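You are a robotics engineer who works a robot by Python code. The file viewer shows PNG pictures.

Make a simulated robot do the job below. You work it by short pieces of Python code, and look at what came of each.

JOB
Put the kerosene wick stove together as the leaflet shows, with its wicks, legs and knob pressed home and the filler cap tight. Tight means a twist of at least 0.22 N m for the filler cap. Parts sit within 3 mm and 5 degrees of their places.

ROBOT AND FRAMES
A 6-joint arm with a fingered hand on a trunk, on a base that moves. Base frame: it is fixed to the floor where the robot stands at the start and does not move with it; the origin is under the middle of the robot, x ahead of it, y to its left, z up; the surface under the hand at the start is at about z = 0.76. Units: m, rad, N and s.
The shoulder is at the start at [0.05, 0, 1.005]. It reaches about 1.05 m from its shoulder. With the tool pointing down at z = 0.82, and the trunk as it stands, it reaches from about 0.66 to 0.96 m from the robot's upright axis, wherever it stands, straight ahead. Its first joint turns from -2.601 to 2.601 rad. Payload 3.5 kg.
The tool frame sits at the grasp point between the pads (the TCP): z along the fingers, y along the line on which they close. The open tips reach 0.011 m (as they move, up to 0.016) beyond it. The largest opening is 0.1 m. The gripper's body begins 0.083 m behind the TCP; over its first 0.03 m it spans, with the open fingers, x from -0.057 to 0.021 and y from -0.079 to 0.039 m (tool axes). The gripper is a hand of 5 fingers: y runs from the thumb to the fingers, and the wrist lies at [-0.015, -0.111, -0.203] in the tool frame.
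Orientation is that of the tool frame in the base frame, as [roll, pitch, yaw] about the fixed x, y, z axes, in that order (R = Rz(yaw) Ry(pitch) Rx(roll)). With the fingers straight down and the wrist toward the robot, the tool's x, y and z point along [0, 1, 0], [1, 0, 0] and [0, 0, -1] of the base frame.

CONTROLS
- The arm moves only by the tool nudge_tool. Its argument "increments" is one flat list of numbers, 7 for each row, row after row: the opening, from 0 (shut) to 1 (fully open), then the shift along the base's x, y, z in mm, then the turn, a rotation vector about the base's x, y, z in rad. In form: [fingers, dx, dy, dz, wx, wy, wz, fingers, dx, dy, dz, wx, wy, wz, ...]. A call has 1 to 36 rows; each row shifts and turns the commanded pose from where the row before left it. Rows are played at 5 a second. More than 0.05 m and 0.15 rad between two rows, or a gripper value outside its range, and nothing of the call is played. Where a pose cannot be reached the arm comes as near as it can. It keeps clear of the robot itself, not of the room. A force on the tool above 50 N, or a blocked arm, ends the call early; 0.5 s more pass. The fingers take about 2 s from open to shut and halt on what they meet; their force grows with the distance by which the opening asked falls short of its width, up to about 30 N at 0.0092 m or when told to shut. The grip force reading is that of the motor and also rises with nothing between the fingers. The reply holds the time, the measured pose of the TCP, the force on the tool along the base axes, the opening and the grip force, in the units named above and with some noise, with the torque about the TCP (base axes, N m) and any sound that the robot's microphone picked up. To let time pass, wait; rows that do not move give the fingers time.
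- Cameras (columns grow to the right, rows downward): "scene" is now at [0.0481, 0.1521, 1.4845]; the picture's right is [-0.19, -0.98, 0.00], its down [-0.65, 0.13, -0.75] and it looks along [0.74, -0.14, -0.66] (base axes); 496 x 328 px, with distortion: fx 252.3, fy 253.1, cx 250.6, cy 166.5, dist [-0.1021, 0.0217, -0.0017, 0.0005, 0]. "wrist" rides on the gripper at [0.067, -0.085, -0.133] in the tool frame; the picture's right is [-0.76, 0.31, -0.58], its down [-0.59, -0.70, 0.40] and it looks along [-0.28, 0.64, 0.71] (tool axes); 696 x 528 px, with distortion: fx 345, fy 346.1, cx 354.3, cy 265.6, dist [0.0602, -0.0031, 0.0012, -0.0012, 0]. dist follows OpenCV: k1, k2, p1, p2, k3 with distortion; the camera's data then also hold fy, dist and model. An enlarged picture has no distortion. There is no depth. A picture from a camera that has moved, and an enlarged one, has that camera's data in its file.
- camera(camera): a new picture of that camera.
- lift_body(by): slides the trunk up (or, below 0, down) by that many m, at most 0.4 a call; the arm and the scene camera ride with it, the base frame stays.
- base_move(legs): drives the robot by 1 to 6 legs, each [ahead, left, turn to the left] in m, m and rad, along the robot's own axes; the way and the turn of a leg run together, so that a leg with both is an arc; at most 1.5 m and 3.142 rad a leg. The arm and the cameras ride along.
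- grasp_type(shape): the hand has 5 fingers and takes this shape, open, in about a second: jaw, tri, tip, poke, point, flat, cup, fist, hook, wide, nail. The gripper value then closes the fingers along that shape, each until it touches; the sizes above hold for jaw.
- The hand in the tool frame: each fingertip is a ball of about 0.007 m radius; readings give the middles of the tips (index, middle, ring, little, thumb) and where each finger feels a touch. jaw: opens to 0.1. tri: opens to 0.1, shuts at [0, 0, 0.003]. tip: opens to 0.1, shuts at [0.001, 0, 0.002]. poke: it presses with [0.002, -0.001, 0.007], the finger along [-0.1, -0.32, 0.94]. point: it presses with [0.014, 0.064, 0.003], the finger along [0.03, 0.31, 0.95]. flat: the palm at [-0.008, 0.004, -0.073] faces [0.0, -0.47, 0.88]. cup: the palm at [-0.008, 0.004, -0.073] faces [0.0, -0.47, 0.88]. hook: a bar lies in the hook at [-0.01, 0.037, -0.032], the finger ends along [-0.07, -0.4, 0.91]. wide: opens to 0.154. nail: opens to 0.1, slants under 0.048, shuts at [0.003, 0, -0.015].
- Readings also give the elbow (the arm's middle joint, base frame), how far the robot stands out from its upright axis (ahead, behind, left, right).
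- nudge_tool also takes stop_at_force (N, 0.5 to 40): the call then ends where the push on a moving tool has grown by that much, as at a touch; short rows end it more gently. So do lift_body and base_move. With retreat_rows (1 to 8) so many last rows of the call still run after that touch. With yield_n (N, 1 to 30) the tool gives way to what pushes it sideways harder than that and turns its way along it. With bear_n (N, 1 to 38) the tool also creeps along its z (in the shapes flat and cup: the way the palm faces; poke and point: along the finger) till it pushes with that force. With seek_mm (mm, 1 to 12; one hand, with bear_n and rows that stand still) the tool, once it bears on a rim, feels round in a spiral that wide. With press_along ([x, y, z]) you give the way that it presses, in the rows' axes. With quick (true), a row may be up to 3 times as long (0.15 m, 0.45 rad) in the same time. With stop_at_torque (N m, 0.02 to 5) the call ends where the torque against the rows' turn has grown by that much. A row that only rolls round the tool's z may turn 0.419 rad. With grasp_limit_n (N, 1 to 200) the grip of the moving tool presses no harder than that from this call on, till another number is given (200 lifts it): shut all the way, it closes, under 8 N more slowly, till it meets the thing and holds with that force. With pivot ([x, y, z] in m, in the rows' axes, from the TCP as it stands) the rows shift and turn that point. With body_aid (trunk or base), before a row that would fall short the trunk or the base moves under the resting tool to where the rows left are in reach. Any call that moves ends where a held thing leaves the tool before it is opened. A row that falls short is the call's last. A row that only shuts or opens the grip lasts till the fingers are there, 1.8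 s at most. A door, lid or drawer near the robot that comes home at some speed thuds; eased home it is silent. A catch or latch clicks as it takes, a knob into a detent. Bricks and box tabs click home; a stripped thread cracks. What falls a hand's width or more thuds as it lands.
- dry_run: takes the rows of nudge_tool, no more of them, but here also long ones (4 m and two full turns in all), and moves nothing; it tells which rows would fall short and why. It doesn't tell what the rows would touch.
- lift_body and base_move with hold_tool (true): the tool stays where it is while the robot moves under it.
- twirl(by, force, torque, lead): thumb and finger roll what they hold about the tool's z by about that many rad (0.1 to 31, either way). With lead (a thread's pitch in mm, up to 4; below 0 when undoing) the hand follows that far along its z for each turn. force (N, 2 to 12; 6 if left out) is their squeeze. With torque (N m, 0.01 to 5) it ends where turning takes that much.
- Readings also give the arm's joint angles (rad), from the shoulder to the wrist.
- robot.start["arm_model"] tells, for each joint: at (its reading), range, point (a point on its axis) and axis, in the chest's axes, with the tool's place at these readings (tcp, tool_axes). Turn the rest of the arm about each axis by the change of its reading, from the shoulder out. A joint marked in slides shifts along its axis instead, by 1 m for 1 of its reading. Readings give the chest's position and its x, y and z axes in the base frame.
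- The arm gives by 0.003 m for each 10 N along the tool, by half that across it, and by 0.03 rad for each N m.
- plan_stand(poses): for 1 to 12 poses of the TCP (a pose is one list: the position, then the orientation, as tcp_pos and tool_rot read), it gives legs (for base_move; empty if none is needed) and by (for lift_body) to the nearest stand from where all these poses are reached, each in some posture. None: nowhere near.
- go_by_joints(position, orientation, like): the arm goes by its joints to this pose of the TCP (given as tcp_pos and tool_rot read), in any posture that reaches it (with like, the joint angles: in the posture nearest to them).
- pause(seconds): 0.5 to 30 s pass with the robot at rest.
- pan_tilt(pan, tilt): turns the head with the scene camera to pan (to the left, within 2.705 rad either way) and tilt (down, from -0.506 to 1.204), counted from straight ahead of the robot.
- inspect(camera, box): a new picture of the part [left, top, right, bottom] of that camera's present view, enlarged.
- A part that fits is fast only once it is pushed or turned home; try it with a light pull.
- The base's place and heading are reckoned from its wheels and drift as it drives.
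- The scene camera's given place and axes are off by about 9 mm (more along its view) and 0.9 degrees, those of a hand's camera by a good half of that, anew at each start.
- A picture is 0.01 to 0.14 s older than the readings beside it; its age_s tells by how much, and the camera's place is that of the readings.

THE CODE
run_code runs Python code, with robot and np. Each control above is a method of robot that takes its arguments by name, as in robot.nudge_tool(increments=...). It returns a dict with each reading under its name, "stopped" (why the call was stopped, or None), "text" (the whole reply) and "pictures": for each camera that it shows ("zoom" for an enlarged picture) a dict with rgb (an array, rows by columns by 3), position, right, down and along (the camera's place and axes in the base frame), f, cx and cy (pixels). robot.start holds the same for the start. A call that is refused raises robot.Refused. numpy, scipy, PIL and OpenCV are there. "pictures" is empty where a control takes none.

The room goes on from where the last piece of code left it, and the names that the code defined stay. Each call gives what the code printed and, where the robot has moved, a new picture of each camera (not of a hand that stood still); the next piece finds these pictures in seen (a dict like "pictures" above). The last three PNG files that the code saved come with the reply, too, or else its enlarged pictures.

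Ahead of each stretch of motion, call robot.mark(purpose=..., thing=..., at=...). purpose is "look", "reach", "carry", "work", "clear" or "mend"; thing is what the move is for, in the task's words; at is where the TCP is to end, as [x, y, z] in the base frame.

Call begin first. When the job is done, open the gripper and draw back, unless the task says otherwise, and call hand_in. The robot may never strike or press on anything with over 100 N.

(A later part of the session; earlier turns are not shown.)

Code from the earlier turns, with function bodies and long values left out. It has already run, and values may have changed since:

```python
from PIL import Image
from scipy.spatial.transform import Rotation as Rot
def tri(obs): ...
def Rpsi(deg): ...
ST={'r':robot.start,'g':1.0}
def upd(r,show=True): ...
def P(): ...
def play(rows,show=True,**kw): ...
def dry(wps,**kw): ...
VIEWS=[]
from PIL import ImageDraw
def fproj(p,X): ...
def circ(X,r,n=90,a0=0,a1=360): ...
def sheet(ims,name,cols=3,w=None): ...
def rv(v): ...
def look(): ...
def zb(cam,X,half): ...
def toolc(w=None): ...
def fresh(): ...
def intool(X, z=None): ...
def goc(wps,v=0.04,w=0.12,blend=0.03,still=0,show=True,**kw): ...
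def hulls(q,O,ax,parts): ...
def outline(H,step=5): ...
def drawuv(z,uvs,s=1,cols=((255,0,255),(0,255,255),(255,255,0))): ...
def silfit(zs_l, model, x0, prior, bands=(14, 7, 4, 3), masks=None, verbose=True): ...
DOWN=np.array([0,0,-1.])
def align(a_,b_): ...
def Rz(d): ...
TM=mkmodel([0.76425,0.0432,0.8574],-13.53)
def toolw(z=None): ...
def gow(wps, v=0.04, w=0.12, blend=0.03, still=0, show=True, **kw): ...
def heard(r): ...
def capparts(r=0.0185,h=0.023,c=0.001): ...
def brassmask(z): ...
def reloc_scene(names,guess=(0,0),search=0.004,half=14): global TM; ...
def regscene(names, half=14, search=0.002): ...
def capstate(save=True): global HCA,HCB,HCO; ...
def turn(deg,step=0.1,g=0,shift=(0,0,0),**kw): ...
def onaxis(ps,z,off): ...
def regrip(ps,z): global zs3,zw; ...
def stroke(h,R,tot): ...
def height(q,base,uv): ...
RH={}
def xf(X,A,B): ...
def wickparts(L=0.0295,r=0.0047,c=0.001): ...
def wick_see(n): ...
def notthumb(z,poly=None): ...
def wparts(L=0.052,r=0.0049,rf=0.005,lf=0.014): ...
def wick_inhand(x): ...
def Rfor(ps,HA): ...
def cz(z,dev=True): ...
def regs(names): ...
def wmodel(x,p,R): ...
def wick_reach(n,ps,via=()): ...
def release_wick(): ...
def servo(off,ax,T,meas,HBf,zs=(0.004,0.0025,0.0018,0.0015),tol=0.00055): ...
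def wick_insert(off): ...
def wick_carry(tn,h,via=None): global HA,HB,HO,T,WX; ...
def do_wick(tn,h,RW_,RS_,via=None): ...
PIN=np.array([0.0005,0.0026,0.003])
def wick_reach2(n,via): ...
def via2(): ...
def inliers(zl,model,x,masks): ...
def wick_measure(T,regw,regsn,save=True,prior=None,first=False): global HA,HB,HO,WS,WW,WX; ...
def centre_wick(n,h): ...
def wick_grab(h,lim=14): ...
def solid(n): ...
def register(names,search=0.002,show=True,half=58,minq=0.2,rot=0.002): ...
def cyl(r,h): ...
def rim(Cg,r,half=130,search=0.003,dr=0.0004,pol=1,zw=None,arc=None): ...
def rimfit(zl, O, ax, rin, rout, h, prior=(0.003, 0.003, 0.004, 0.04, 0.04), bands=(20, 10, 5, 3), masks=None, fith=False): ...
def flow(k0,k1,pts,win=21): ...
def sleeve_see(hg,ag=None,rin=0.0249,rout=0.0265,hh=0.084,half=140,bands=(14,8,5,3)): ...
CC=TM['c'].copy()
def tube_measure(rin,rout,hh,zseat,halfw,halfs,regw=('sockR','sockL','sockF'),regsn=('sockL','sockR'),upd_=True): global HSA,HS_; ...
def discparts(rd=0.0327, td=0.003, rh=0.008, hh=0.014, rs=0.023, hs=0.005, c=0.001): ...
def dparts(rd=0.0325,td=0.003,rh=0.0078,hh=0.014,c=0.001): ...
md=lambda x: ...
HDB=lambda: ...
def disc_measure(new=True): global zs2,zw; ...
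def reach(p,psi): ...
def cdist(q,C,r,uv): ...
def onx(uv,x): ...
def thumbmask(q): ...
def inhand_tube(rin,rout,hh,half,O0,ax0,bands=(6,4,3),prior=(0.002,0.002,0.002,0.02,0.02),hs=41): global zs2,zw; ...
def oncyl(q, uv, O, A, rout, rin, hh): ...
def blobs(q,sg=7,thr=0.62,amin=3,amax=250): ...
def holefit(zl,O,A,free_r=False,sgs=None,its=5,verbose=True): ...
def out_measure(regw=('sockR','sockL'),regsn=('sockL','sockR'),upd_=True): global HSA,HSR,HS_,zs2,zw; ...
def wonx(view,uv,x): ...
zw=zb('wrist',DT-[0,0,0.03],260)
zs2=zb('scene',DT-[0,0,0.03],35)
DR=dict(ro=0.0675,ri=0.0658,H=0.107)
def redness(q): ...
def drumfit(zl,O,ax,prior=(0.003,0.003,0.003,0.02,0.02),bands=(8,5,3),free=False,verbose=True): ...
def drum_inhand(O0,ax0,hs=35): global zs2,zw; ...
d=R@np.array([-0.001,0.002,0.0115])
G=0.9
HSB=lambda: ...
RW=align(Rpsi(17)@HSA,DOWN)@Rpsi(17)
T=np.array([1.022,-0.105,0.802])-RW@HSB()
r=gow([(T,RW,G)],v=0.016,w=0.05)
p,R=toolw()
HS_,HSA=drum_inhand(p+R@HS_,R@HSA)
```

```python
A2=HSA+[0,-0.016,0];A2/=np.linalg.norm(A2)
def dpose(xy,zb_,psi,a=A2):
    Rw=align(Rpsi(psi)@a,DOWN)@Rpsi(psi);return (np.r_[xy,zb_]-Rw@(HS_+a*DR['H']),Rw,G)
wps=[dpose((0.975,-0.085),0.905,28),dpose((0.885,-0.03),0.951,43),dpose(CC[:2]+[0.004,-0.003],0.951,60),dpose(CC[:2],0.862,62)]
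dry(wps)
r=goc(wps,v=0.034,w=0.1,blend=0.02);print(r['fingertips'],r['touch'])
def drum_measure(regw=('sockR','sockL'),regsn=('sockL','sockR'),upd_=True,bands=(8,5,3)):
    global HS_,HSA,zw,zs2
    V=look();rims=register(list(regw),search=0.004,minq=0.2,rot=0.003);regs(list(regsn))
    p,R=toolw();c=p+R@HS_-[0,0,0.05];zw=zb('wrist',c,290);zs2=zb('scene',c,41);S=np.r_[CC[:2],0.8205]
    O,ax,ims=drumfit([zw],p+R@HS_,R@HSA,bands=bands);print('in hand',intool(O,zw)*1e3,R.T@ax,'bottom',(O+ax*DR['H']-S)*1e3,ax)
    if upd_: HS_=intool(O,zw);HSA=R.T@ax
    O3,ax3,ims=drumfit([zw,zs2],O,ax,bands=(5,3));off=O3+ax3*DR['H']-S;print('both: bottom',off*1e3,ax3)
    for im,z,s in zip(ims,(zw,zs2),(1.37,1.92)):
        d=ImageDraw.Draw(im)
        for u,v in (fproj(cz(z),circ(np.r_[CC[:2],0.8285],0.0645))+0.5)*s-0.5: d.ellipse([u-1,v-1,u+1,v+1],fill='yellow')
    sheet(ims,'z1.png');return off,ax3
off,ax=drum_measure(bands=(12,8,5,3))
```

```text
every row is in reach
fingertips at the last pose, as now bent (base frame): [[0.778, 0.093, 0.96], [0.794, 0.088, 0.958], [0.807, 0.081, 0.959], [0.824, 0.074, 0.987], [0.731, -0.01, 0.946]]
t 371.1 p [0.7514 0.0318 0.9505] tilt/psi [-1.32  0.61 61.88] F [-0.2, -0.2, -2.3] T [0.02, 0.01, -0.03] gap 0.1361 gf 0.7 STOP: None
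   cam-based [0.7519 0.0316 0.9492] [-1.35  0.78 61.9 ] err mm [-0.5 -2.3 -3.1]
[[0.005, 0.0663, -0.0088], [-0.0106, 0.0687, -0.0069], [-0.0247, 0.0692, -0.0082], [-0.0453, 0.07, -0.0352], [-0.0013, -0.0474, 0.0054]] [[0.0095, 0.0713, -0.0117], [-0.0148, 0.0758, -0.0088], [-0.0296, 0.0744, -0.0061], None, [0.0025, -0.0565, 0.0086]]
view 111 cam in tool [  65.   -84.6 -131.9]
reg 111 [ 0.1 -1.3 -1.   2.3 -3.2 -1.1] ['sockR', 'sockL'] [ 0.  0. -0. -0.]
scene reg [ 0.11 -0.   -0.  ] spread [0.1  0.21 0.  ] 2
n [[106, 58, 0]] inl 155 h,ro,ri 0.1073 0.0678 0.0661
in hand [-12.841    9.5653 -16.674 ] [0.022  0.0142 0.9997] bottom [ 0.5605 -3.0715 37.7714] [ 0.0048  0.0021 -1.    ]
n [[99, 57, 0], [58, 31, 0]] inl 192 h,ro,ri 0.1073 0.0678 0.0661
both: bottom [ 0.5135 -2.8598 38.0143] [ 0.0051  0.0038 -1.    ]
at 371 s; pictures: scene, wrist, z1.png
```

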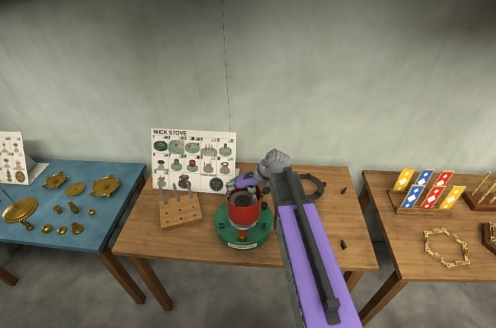

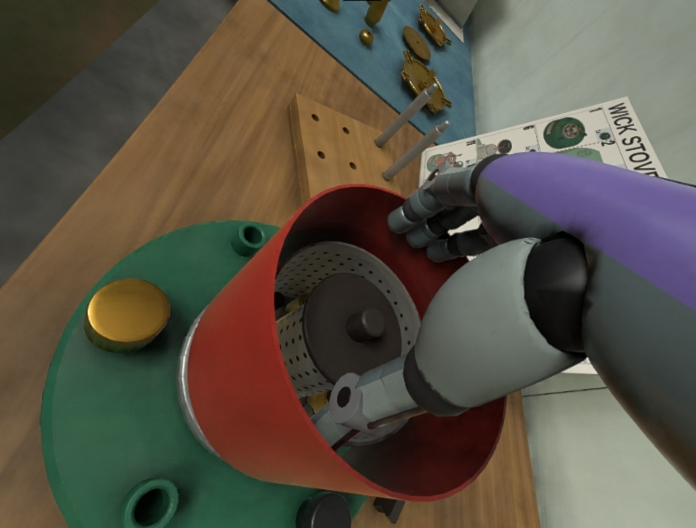

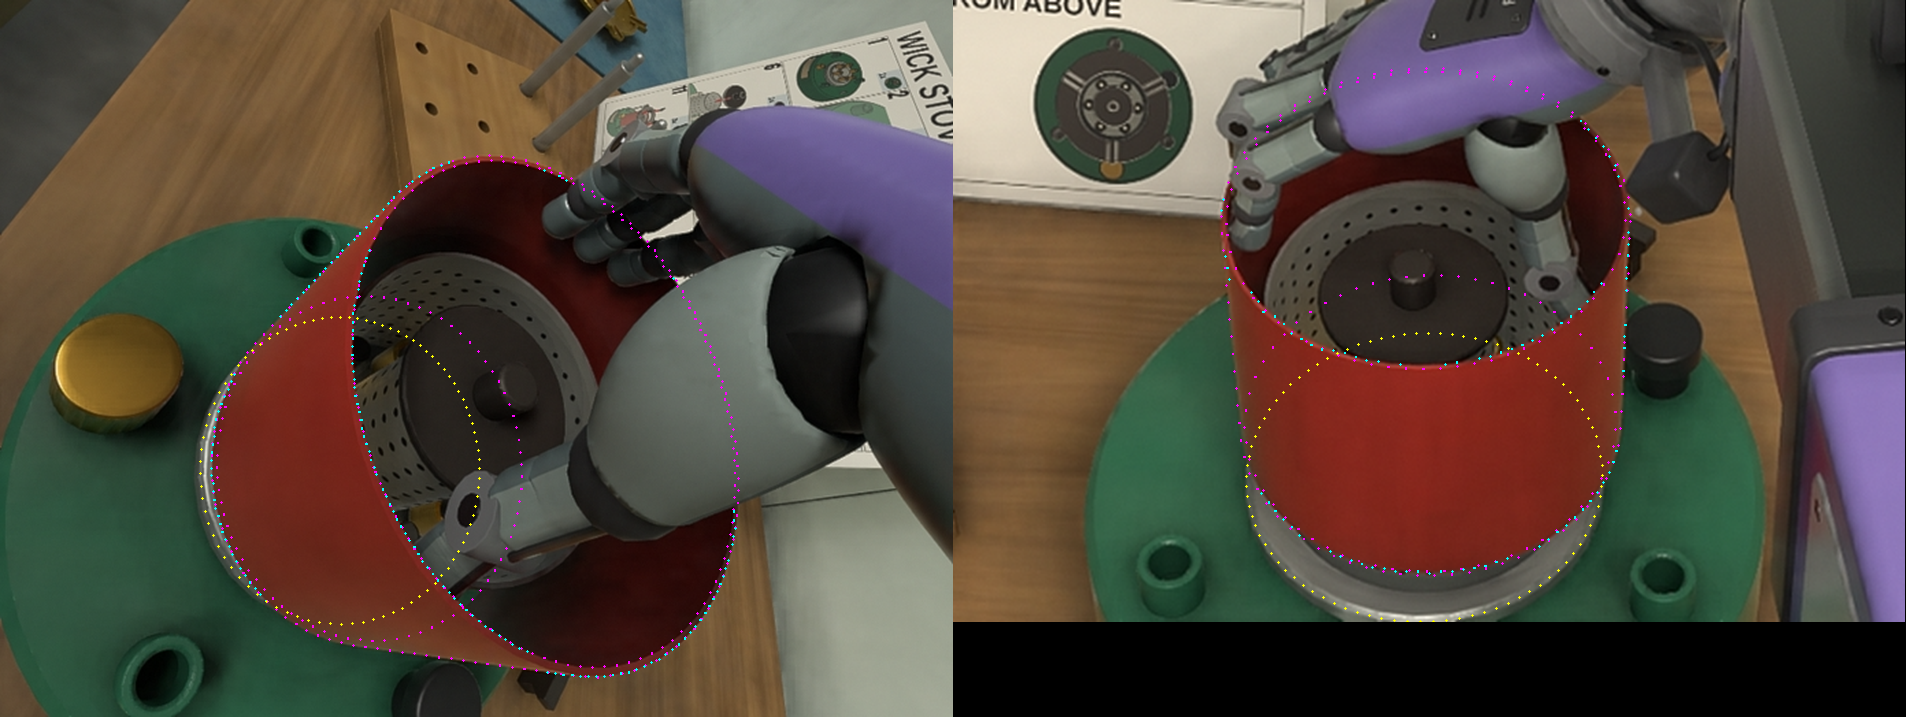

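```python
def ease(Gn,dy,da,dz,thumb,n=3,zth=0.9318,bias=(0,0)):
    global G,HS_,HSA
    p,R=toolw();a=HSA+[0,da,0];a/=np.linalg.norm(a);h=HS_+[0,dy,dz]
    Rw=align(R@a,DOWN)@R;b=Rw@(h+a*DR['H']);T=np.r_[CC[:2]+np.array(bias)-b[:2],zth-(Rw@np.array(thumb))[2]]
    d=T-p;w=Rot.from_matrix(Rw@R.T).as_rotvec();print('move',d*1e3,w,'bottom above seat',(T+b)[2]-0.8205)
    r=play([[G+(Gn-G)*(k+1)/n,*(d*1e3/n),*(w/n)] for k in range(n)]);G=Gn;HS_=h;HSA=a;print(r['fingertips'],r['touch'],heard(r));return r
r=ease(0.81,-0.0042,-0.026,0.002,(-0.001,-0.051,0.0045))
off,ax=drum_measure(bands=(14,8,5,3))
```

```text
move [  2.0172   7.3501 -11.7932] [ 0.0209 -0.0074  0.    ] bottom above seat 0.024095644215604506
t 372.4 p [0.7526 0.0396 0.9385] tilt/psi [-1.32 -0.66 61.96] F [-0.4, -0.3, 0.0] T [-0.02, -0.01, 0.01] gap 0.1252 gf 0.2 STOP: stopped in row 3: the held thing left the tool; the commanded pose is now the measured one
Traceback (most recent call last):
  File "code154", line 7, in <module>
    r=ease(0.81,-0.0042,-0.026,0.002,(-0.001,-0.051,0.0045))
  File "code154", line 6, in ease
    r=play([[G+(Gn-G)*(k+1)/n,*(d*1e3/n),*(w/n)] for k in range(n)]);G=Gn;HS_=h;HSA=a;print(r['fingertips'],r['touch'],heard(r));return r
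                                                                                                            ~^^^^^^^^^
KeyError: 'touch'
at 372 s; pictures: scene, wrist
```

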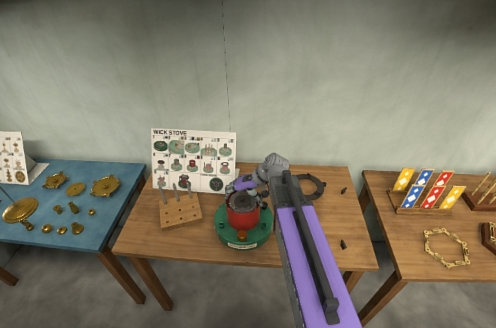

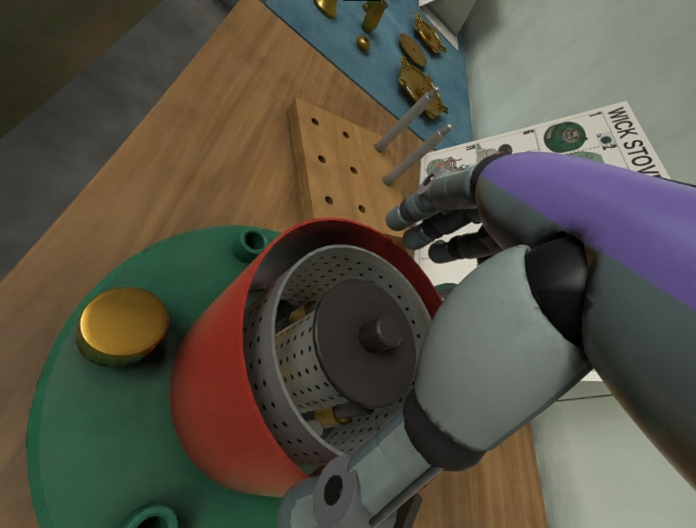

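```python
print(r['text'][:700]);G=ST['g']=0.81
V=look();register(['sockR','sockL'],search=0.004,minq=0.2,rot=0.003);regs(['sockL','sockR'])
S=np.r_[CC[:2],0.8205];c=S+[0,0,0.06];zw=zb('wrist',c,230);zs2=zb('scene',c,41)
O,ax,ims=drumfit([zw,zs2],S+[0,0,0.111],DOWN,prior=(0.005,0.005,0.005,0.05,0.05),bands=(20,12,8,5,3));print((O+ax*DR['H']-S)*1e3,ax)
sheet(ims,'z1.png')
```

```text
clock: 371.1
tcp_pos: [0.7514, 0.0318, 0.9505]
tool_rot: [-3.131, 0.023, 2.651]
ft_force: [-0.2, -0.2, -2.3]
wrist_torque: [0.02, 0.01, -0.03]
finger_gap: 0.1361
grasp_force: 0.7
shape: wide
fingertips: [[0.005, 0.0663, -0.0088], [-0.0106, 0.0687, -0.0069], [-0.0247, 0.0692, -0.0082], [-0.0453, 0.07, -0.0352], [-0.0013, -0.0474, 0.0054]]
touch: [[0.0095, 0.0713, -0.0117], [-0.0148, 0.0758, -0.0088], [-0.0296, 0.0744, -0.0061], -, [0.0025, -0.0565, 0.0086]]
joint angles: [0.091, 1.517, 0.0, 0.098, 0.6, -1.283, -1.299]
elbow: [0.6081, -0.0595, 1.16]
joints allow a turn about the tool's z of: [3.316, -1.396]
trunk travel left (down, up): [-0.681, 0.029]
robot x, y, heading: [0.0838, -0.0055, -0
view 112 cam in tool [  66.3  -85.4 -133.4]
reg 112 [ 0.1 -1.7 -1.5  1.6 -3.  -2.9] ['sockL'] [-0.  0.]
scene reg [ 0.13 -0.04 -0.  ] spread [0.09 0.26 0.  ] 2
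n [[88, 58, 0], [39, 33, 0]] inl 167 h,ro,ri 0.1073 0.0678 0.0661
[-0.0189  0.433   0.1402] [ 0.0047 -0.0034 -1.    ]
at 372 s; pictures: z1.png
```

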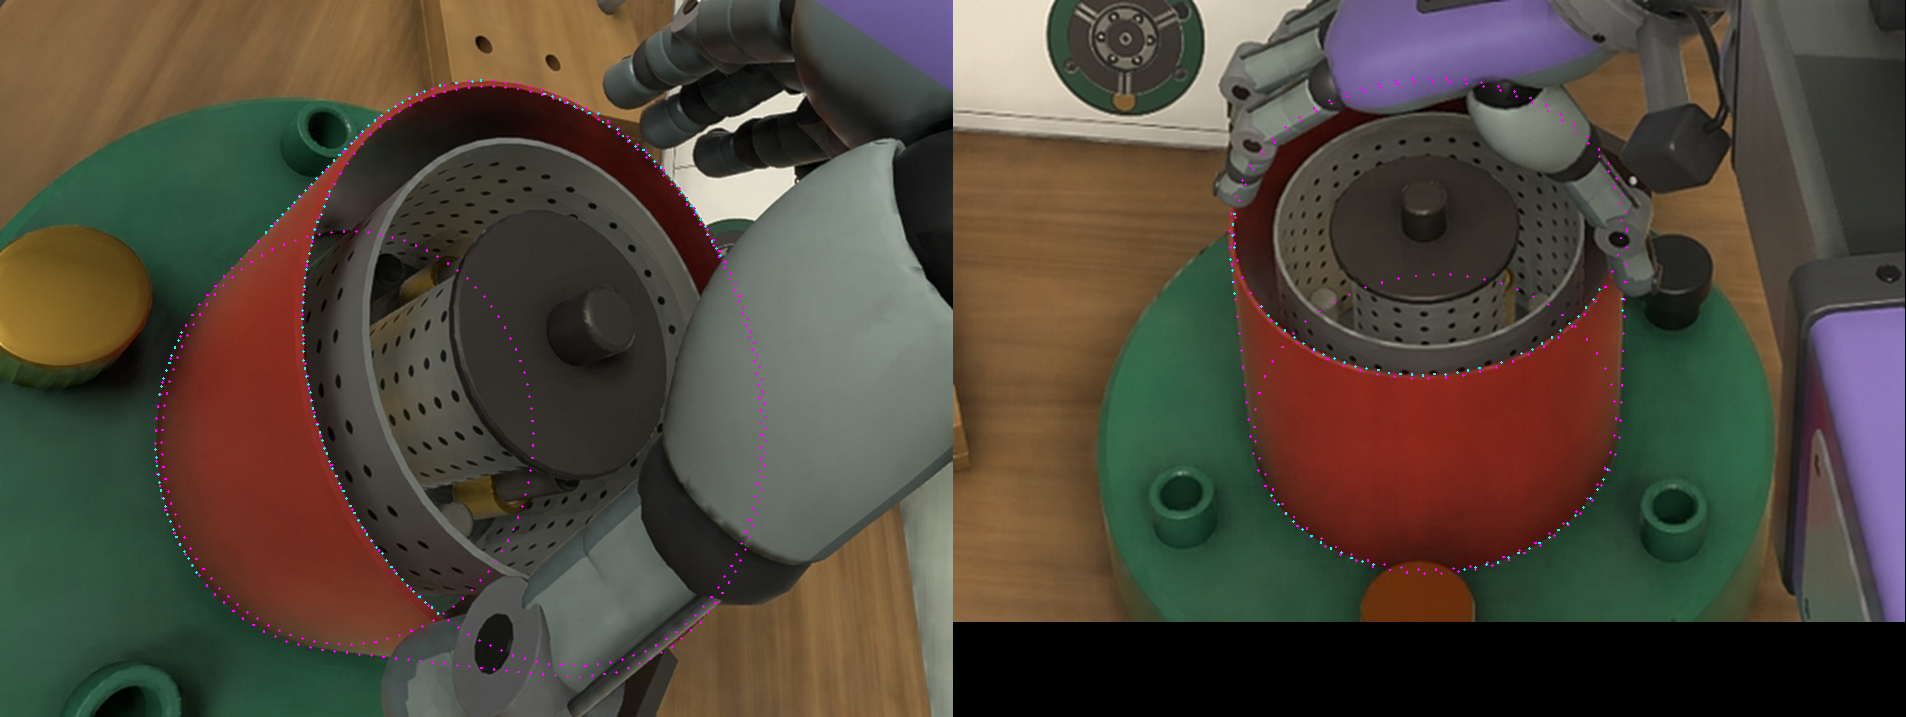

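```python
import types
fn=[k for k,v in globals().items() if isinstance(v,types.FunctionType)];print(fn)
print({k:v for k,v in RH.items()})
LZW=zb('wrist',np.array([0.95,0.29,0.85]),62);LZS=zb('scene',np.array([0.947,0.315,0.85]),41)
sheet([Image.fromarray(LZW['rgb']).resize((953,717)),Image.fromarray(LZS['rgb']).resize((992,648))],'z1.png')
```

```text
['sv', 'zoom', 'least_squares', 'camR', 'Kof', 'normpt', 'ray', 'onz', 'proj', 'tri', 'Rpsi', 'Rof', 'upd', 'P', 'RR', 'path_rows', 'flat', 'play', 'go', 'dry', 'zbox', 'snap', 'map_coordinates', 'gaussian_filter', 'minimize', 'fproj', 'circ', 'grads', 'fitcircle', 'draw', 'sheet', 'crop', 'besttile', 'feats', 'ortho', 'sph', 'addobs', 'addcirc', 'cropim', 'hp', 'rv', 'ba', 'cz', 'look', 'zb', 'tipsw', 'fithole', 'hole', 'extra', 'toolc', 'fresh', 'intool', 'goc', 'zs_', 'cylfit', 'cyl_overlay', 'basis', 'ring3', 'hulls', 'sdist', 'outline', 'drawuv', 'edgepts', 'silfit', 'knobparts', 'axd', 'model', 'Rgrasp', 'align', 'eul', 'Rz', 'kfit', 'mkmodel', 'register', 'inworld', 'toolw', 'gow', 'heard', 'kstate', 'capparts', 'md', 'brassmask', 'reloc_scene', 'regscene', 'capstate', 'turn', 'onaxis', 'regrip', 'stroke', 'height', 'xf', 'wickparts', 'wick_reach', 'wick_see', 'wick_grab', 'notthumb', 'wparts', 'wick_inhand', 'Rfor', 'regs', 'wmodel', 'wick_measure', 'release_wick', 'wick_carry', 'servo', 'wick_insert', 'do_wick', 'wick_reach2', 'via2', 'inliers', 'centre_wick', 'solid', 'cyl', 'rim', 'rimfit', 'flow', 'sleeve_see', 'tube_measure', 'discparts', 'dparts', 'f', 'HDB', 'disc_measure', 'reach', 'cdist', 'onx', 'thumbmask', 'inhand_tube', 'blobs', 'oncyl', 'holefit', 'HSB', 'out_measure', 'wonx', 'redness', 'drumfit', 'drum_inhand', 'dpose', 'drum_measure', 'ease']
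{'w0': array([0.8475, 0.2419, 0.788 ]), 'w1': array([0.8411, 0.3008, 0.788 ]), 'w2': array([0.8353, 0.3598, 0.788 ]), 'w3': array([0.8972, 0.2465, 0.788 ]), 'w4': array([0.8908, 0.3058, 0.788 ]), 'w5': array([0.8843, 0.3652, 0.788 ]), 'l0': array([0.9547, 0.2523, 0.788 ]), 'l1': array([0.9485, 0.3114, 0.788 ]), 'l2': array([0.9427, 0.3704, 0.788 ])}
at 372 s; pictures: z1.png
```

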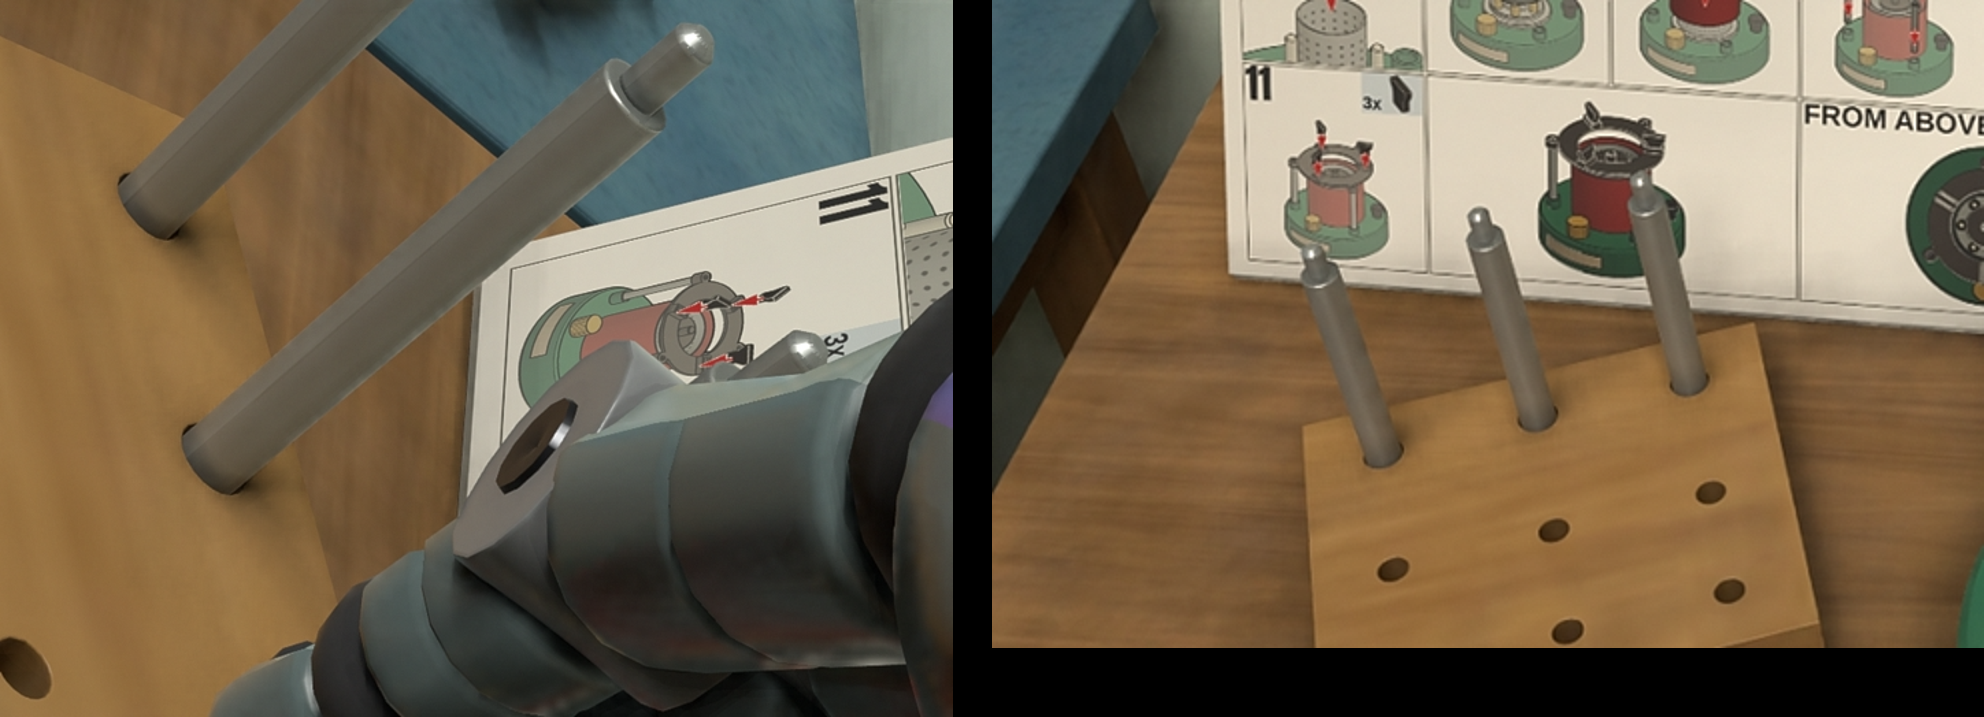

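```python
qw=cz(LZW);qs=cz(LZS);kw_=696/953;ks=496/992
top1,e=tri([(qw,np.array([696,38])*kw_),(qs,np.array([1478-992,212])*ks)]);print('l1 top',top1,e)
top0,e=tri([(qw,np.array([808,345])*kw_),(qs,np.array([1640-992,177])*ks)]);print('l0 top',top0,e)
sh,e=tri([(qw,np.array([637,92])*kw_),(qs,np.array([1485-992,236])*ks)]);print('l1 shoulder',sh,e)
b1,e=tri([(qw,np.array([212,459])*kw_),(qs,np.array([1537-992,417])*ks)]);print('l1 base',b1,e)
def legparts(lp=0.0135,rp=0.0038,r=0.0064,L=0.115): return [[(0,rp*0.45),(0.0012,rp*0.8),(0.003,rp),(lp+0.001,rp)],[(lp,r-0.0008),(lp+0.0008,r),(L-0.001,r),(L,r-0.001)]]
def md(x):
    d=np.array([x[3],x[4],-1]);return x[:3],d/np.linalg.norm(d),legparts(x[5],x[6],x[7],x[2]-0.7875)
x,ims=silfit([LZW,LZS],md,[*top1+[0,0,0.001],0,0,0.0135,0.0038,0.0064],[0.003,0.003,0.003,0.03,0.03,0.003,0.001,0.001],bands=(10,6,4,3));print(x)
sheet([ims[0].resize((953,717)),ims[1].resize((992,648))],'z1.png')
for n in ('l0','l1','l2'):
    print(n,[(psi,reach((RH[n][0],RH[n][1]+0.004,0.885),psi)[:14],reach((RH[n][0],RH[n][1]+0.004,0.95),psi)[:14]) for psi in (0,20,40,55)])
for n,pss in (('sockF',(70,85,100)),('sockL',(0,20,40,60,80,100)),('sockR',(20,40,65,85))):
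    print(n,[(psi,reach((TM[n][0],TM[n][1],0.93),psi)[:14],reach((TM[n][0],TM[n][1],0.975),psi)[:14]) for psi in pss])
```

```text
l1 top [0.9484 0.3117 0.9033] [0.0001, 0.0001]
l0 top [0.9543 0.2527 0.9036] [0.0001, 0.0001]
l1 shoulder [0.9485 0.3116 0.8909] [0.0004, 0.0004]
l1 base [0.9497 0.3121 0.7881] [0.0007, 0.0007]
n [174, 43] med res 0.22
[ 0.9501  0.3127  0.9026  0.0011 -0.0066  0.012   0.004   0.007 ]
l0 [(0, 'every row is i', 'every row is i'), (20, 'every row is i', 'every row is i'), (40, 'every row is i', 'every row is i'), (55, 'every row is i', 'every row is i')]
l1 [(0, 'every row is i', 'every row is i'), (20, 'every row is i', 'every row is i'), (40, 'every row is i', 'every row is i'), (55, 'every row is i', 'every row is i')]
l2 [(0, 'every row is i', 'every row is i'), (20, 'every row is i', 'every row is i'), (40, 'every row is i', 'every row is i'), (55, 'every row is i', 'every row is i')]
sockF [(70, 'every row is i', 'every row is i'), (85, 'every row is i', 'every row is i'), (100, 'every row is i', 'every row is i')]
sockL [(0, 'every row is i', 'every row is i'), (20, 'every row is i', 'every row is i'), (40, 'every row is i', 'every row is i'), (60, 'every row is i', 'every row is i'), (80, 'every row is i', 'every row is i'), (100, 'every row is i', 'every row is i')]
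sockR [(20, 'would fall sho', 'would fall sho'), (40, 'every row is i', 'every row is i'), (65, 'every row is i', 'every row is i'), (85, 'every row is i', 'every row is i')]
at 372 s; pictures: scene, wrist, z1.png
```

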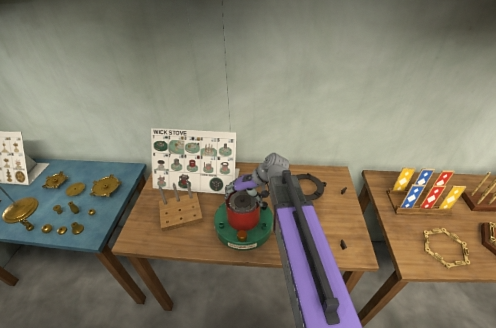

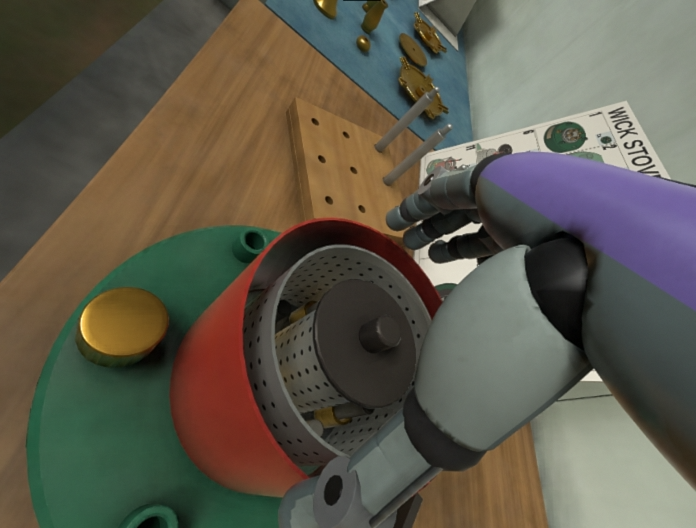

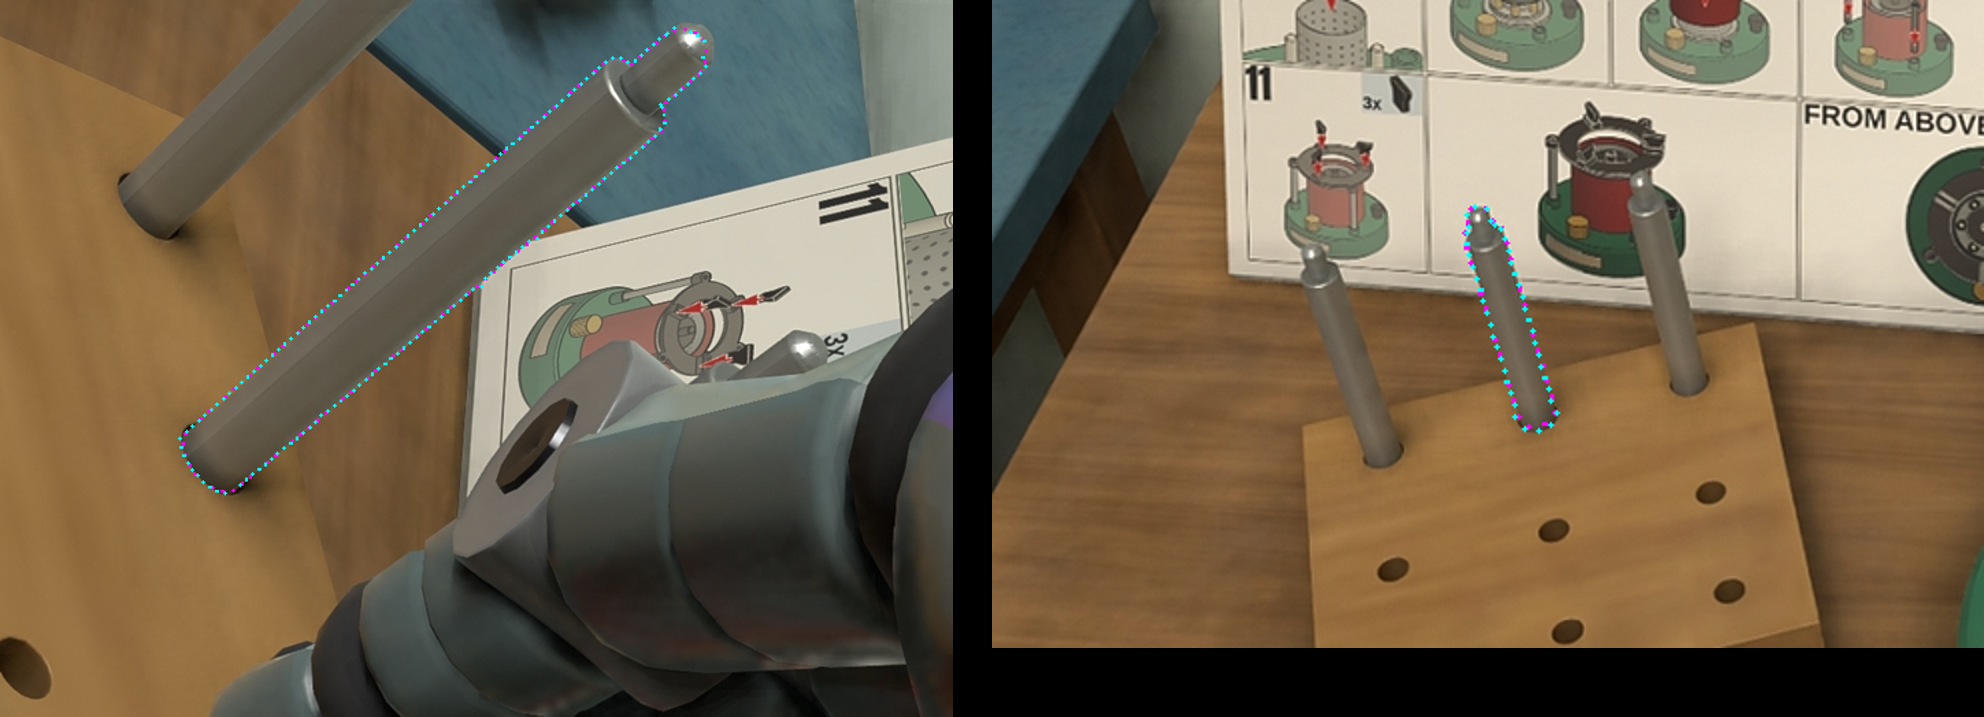

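```python
LG={'l0':np.array([0.9555,0.2535,0.9042]),'l1':np.array([0.9500,0.3126,0.9042]),'l2':np.array([0.9440,0.3716,0.9042])}
LP=lambda L:legparts(0.0136,0.004,0.007,L)
TRC=np.array([0.0003,-0.0005,0.0035])
p=P();robot.mark(purpose='clear',thing='drum',at=[float(p[0]),float(p[1]),0.975])
r=play([[0.81,0,0,8,0,0,0],[0.8,0,0,16,0,0,0]]) if False else None
t=LG['l0']+[0,0,0.027]-Rpsi(45)@np.r_[TRC[:2],0]
robot.mark(purpose='reach',thing='leg',at=[float(t[0]),float(t[1]),0.884])
r=goc([(p+[0.002,0.003,0.035],61,0.8),((0.88,0.17,0.975),51,0.68),(t+[-0.008,-0.008,0.018],45,0.65),(t,45,0.65)],v=0.04,w=0.12,blend=0.025)
r=upd(robot.grasp_type(shape='tri'));ST['g']=1.0
def leg_see(n,bands=(24,14,8,4,3)):
    global zw
    V=look();W=LG[n];zw=zb('wrist',W-[0,0,0.05],130)
    md=lambda x:(x[:3],np.array([x[3],x[4],-1])/np.linalg.norm([x[3],x[4],1]),LP(x[2]-0.788))
    x,im=silfit([zw],md,[*W,0,0],[0.003,0.003,0.001,0.02,0.02],bands=bands,masks=[notthumb(zw)])
    O,ax,_=md(x);print(n,O,ax,'top in hand',intool(O,zw)*1e3);im[0].resize((1044,786)).save('z1.png');return O,ax
O,ax=leg_see('l0')
```

```text
t 375.6 p [0.9568 0.2534 0.93  ] tilt/psi [ 0.34 -0.03 45.1 ] F [0.1, -1.0, 0.5] T [0.03, 0.01, 0.01] gap 0.1009 gf 0.0 STOP: None
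   cam-based [0.9563 0.2538 0.9304] [ 0.17 -0.12 45.11] err mm [ 0.2  0.1 -0.8]
t 376.5 p [0.9568 0.2534 0.93  ] tilt/psi [ 0.34 -0.03 45.1 ] F [0.1, -0.4, 0.1] T [-0.01, 0.01, 0.0] gap 0.0996 gf 0.1 STOP: None
view 113 cam in tool [  66.5  -85.3 -133.2]
n [105] med res 0.22
l0 [0.957  0.2571 0.9049] [-0.0146 -0.0064 -0.9999] top in hand [ 1.7834  2.8135 25.5597]
at 377 s; pictures: scene, wrist, z1.png
```

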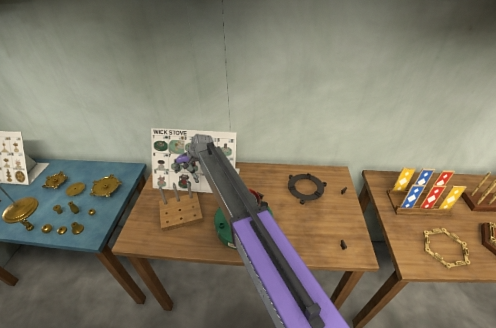

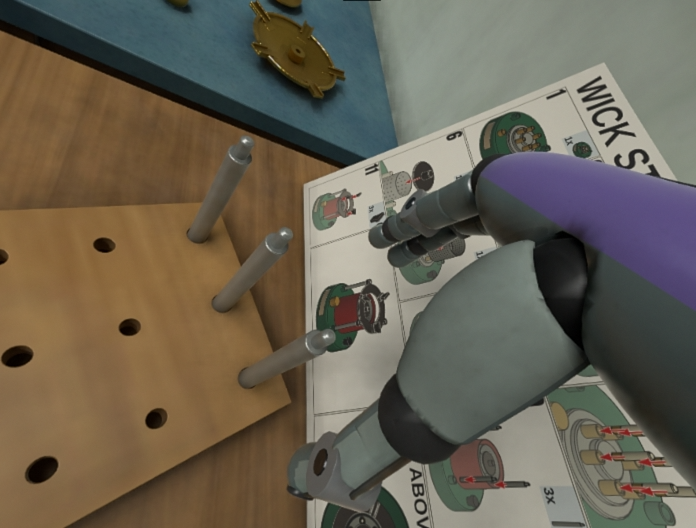

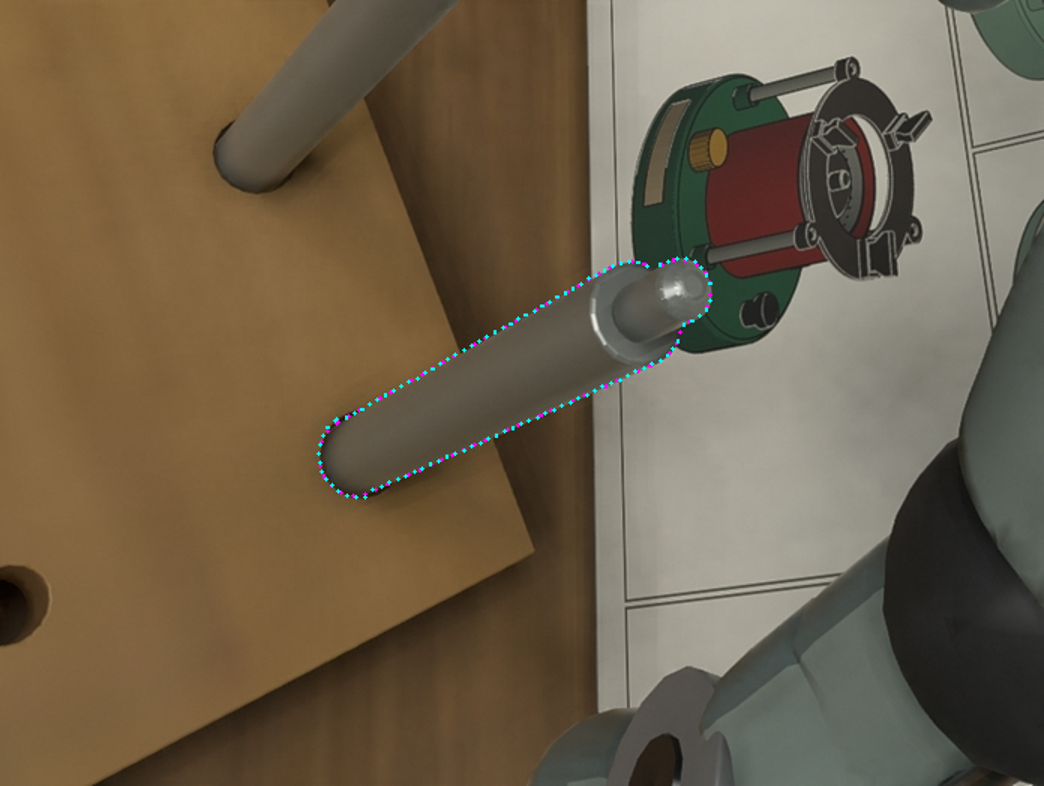

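```python
O0,ax0=O,ax
def zwb(box):
    z=robot.inspect(camera='wrist',box=box)['pictures']['zoom'];z['cam']='wrist';z['pose']=len(VIEWS)-1;return z
a=zwb([296,272,412,360]);b=zwb([290,170,406,258]);c=zwb([420,430,548,527])
sheet([Image.fromarray(z['rgb']).rotate(90,expand=True).resize((655,870),Image.LANCZOS) for z in (a,b,c)],'z2.png')
LW={'l0':(O0,ax0)}
for n in ('l1','l2'):
    W=LG[n]+[0.001,0.003,0];z=zb('wrist',W-[0,0,0.05],100)
    md=lambda x:(x[:3],np.array([x[3],x[4],-1])/np.linalg.norm([x[3],x[4],1]),LP(x[2]-0.788))
    x,im=silfit([z],md,[*W,0,0],[0.003,0.003,0.001,0.02,0.02],bands=(20,12,8,4,3));LW[n]=md(x)[:2];print(n,LW[n])
```

```text
n [139] med res 0.22
l1 (array([0.9497, 0.3164, 0.9059]), array([-0.0036, -0.008 , -1.    ]))
n [152] med res 0.26
l2 (array([0.9435, 0.3759, 0.9055]), array([-0.0028, -0.0094, -1.    ]))
at 377 s; pictures: z2.png
```

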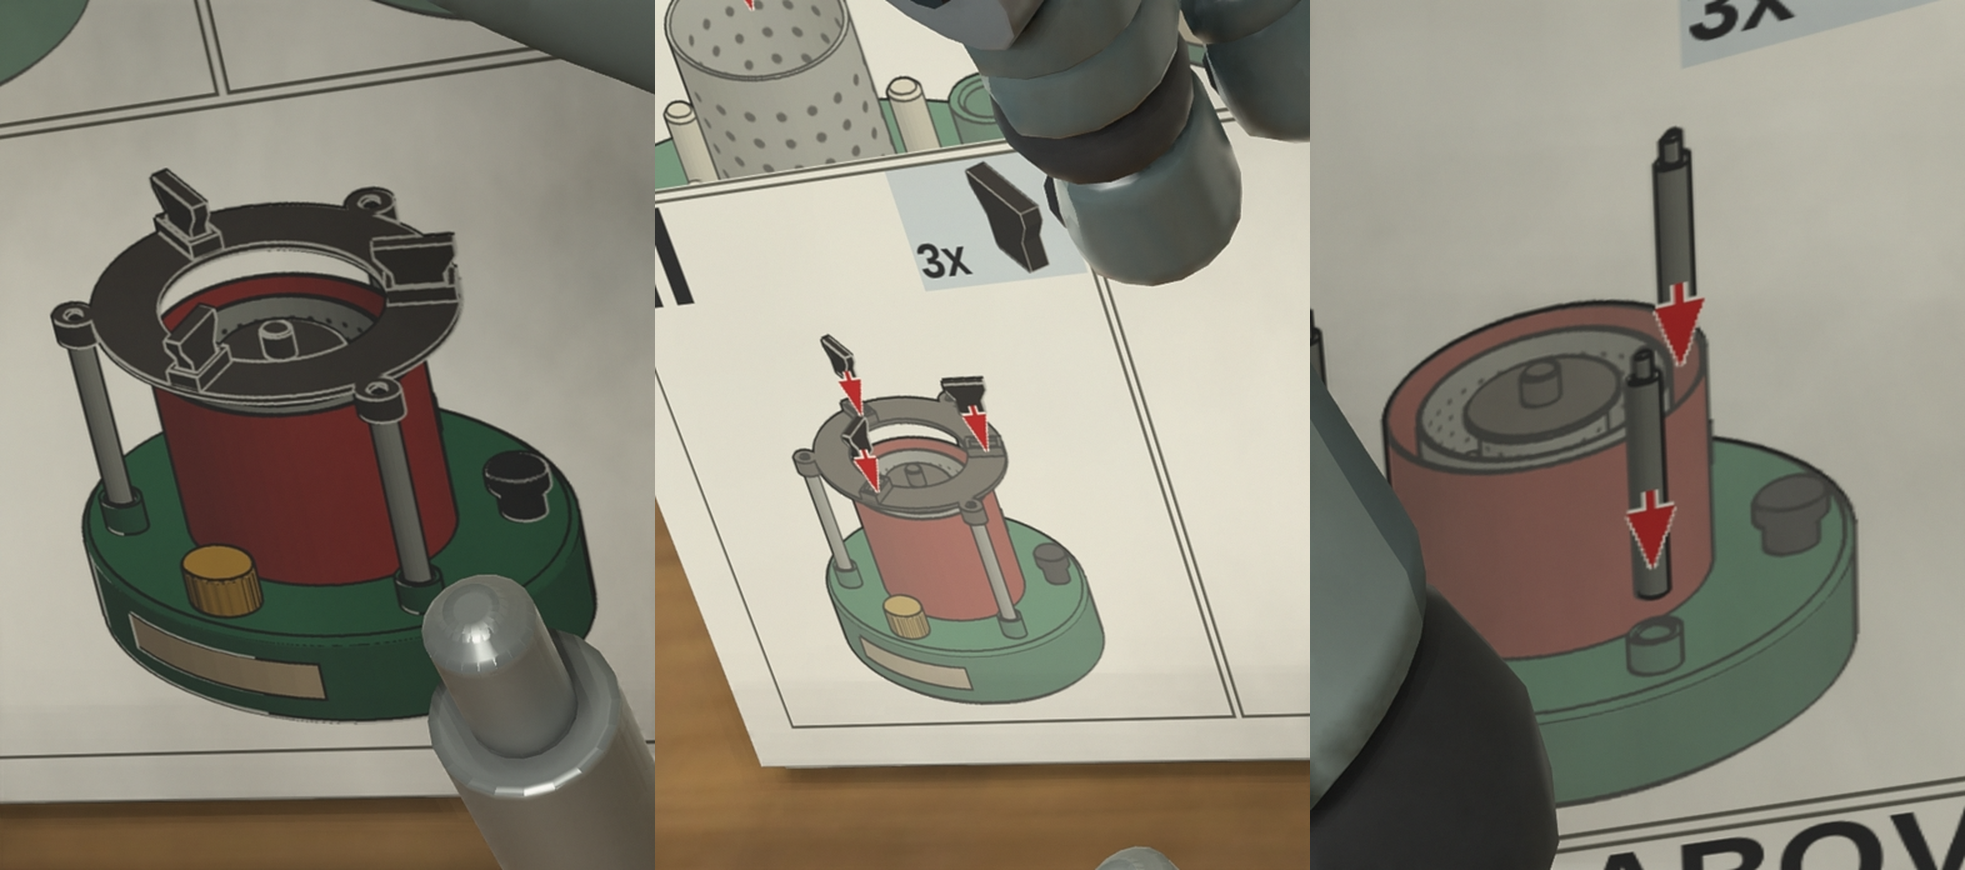

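```python
def leg_grab(O,ax,g=0.36,lim=18):
    global LO,LA
    RW=Rpsi(45);t=O+ax*0.0235-RW@TRC
    r=goc([(t+[0,0,0.024],RW,g+0.2),(t,RW,g)],v=0.014,blend=0.008)
    p,R=fresh();print('grip point in tool',(R.T@(O+ax*0.0235-p)*1e3).round(1))
    r=play([[0,0,0,0,0,0,0]]*4,grasp_limit_n=lim);print(r['fingertips'],r.get('touch'))
    p,R=fresh();LO=R.T@(O-p);LA=R.T@ax;return r
r=leg_grab(O0,ax0)
V=look();p,R=toolc();zw=zb('wrist',p-[0,0,0.03],130)
drawuv(cz(zw),[outline(hulls(cz(zw),p+R@LO,R@LA,LP(0.116)),6)],s=1.5).save('z1.png')
```

```text
t 378.1 p [0.9577 0.2569 0.8835] tilt/psi [ 0.    0.44 45.16] F [0.1, 0.3, -0.4] T [0.03, -0.01, -0.02] gap 0.043 gf 0.1 STOP: None
   cam-based [0.9571 0.256  0.8848] [ 0.02  0.52 45.09] err mm [-0.1 -1.1 -0.1]
grip point in tool [1.  0.4 3.4]
t 380.7 p [0.9577 0.257  0.8833] tilt/psi [ 0.    0.38 45.16] F [0.7, -0.1, -0.5] T [0.01, -0.03, 0.02] gap 0.0084 gf 17.9 STOP: None
[[0.0088, 0.0143, 0.004], [-0.0094, -0.0012, -0.0007], [-0.0227, -0.0176, -0.0445], [-0.0318, -0.0169, -0.0527], [-0.0007, -0.007, 0.0015]] [[0.007, 0.0108, 0.003], None, None, None, [-0.001, -0.0035, 0.0012]]
view 114 cam in tool [  65.4  -85.6 -134.4]
at 381 s; pictures: scene, wrist, z1.png
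```

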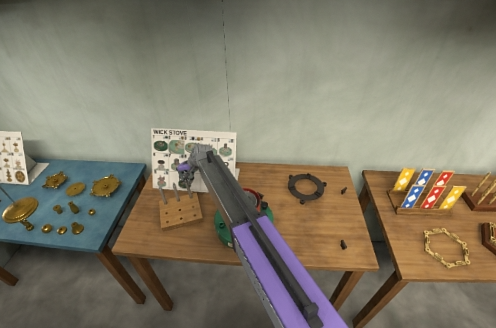

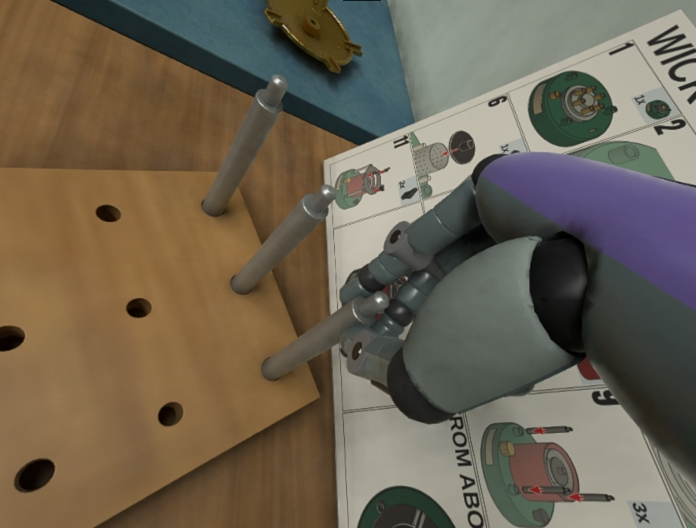

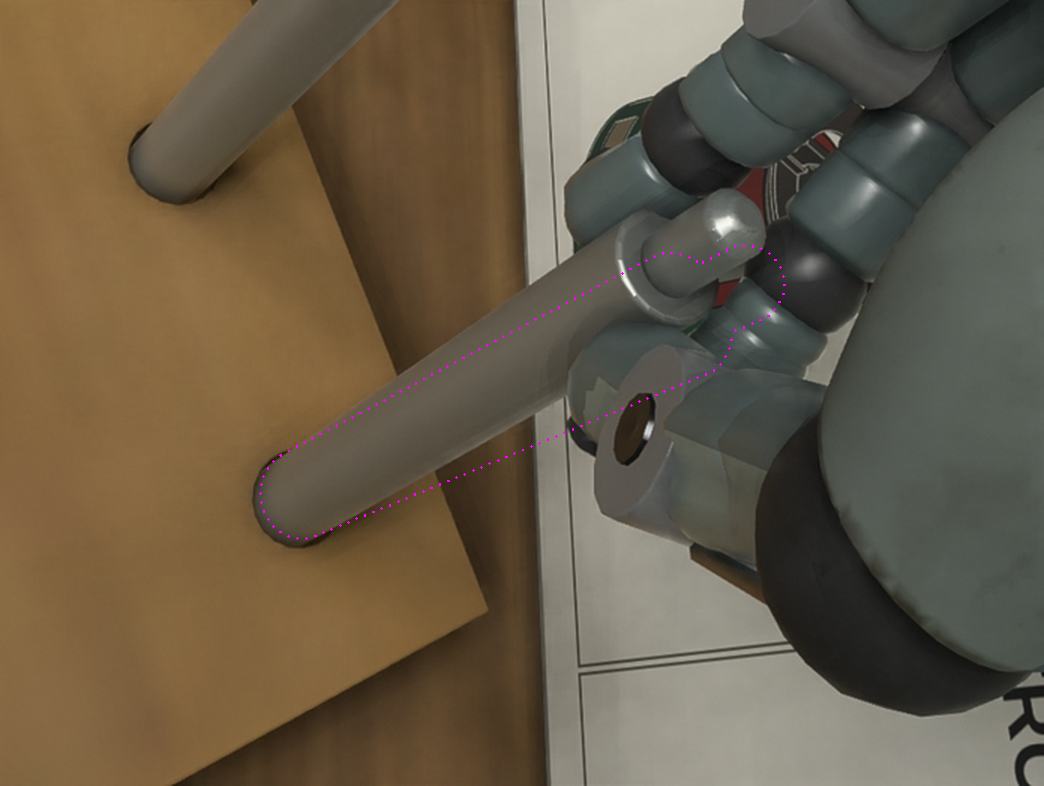

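```python
robot.mark(purpose='mend',thing='leg',at=[float(v) for v in P()])
r=play([[0.45,0,0,0,0,0,0]])
r=upd(robot.grasp_type(shape='tip'));ST['g']=1.0
LG['l0']=O0+[-0.001,0.003,0]
O0,ax0=leg_see('l0',bands=(30,20,12,8,4,3));print(PIN, intool(O0+ax0*0.0235,zw)*1e3)
```

```text
t 382.7 p [0.9577 0.2569 0.8835] tilt/psi [ 0.    0.44 45.16] F [-0.4, 0.3, -0.1] T [0.01, 0.01, 0.04] gap 0.045 gf 0.1 STOP: None
t 383.6 p [0.9577 0.2569 0.8835] tilt/psi [ 0.    0.44 45.16] F [0.5, -0.5, -0.8] T [0.01, 0.0, 0.0] gap 0.0991 gf 0.0 STOP: None
view 115 cam in tool [  65.4  -85.8 -134.5]
n [116] med res 0.25
l0 [0.9556 0.2558 0.9049] [-0.0103 -0.0048 -0.9999] top in hand [  0.9071  -1.4284 -20.0337]
[0.0005 0.0026 0.003 ] [ 0.9901 -1.4652  3.4662]
at 384 s; pictures: scene, wrist, z1.png
```

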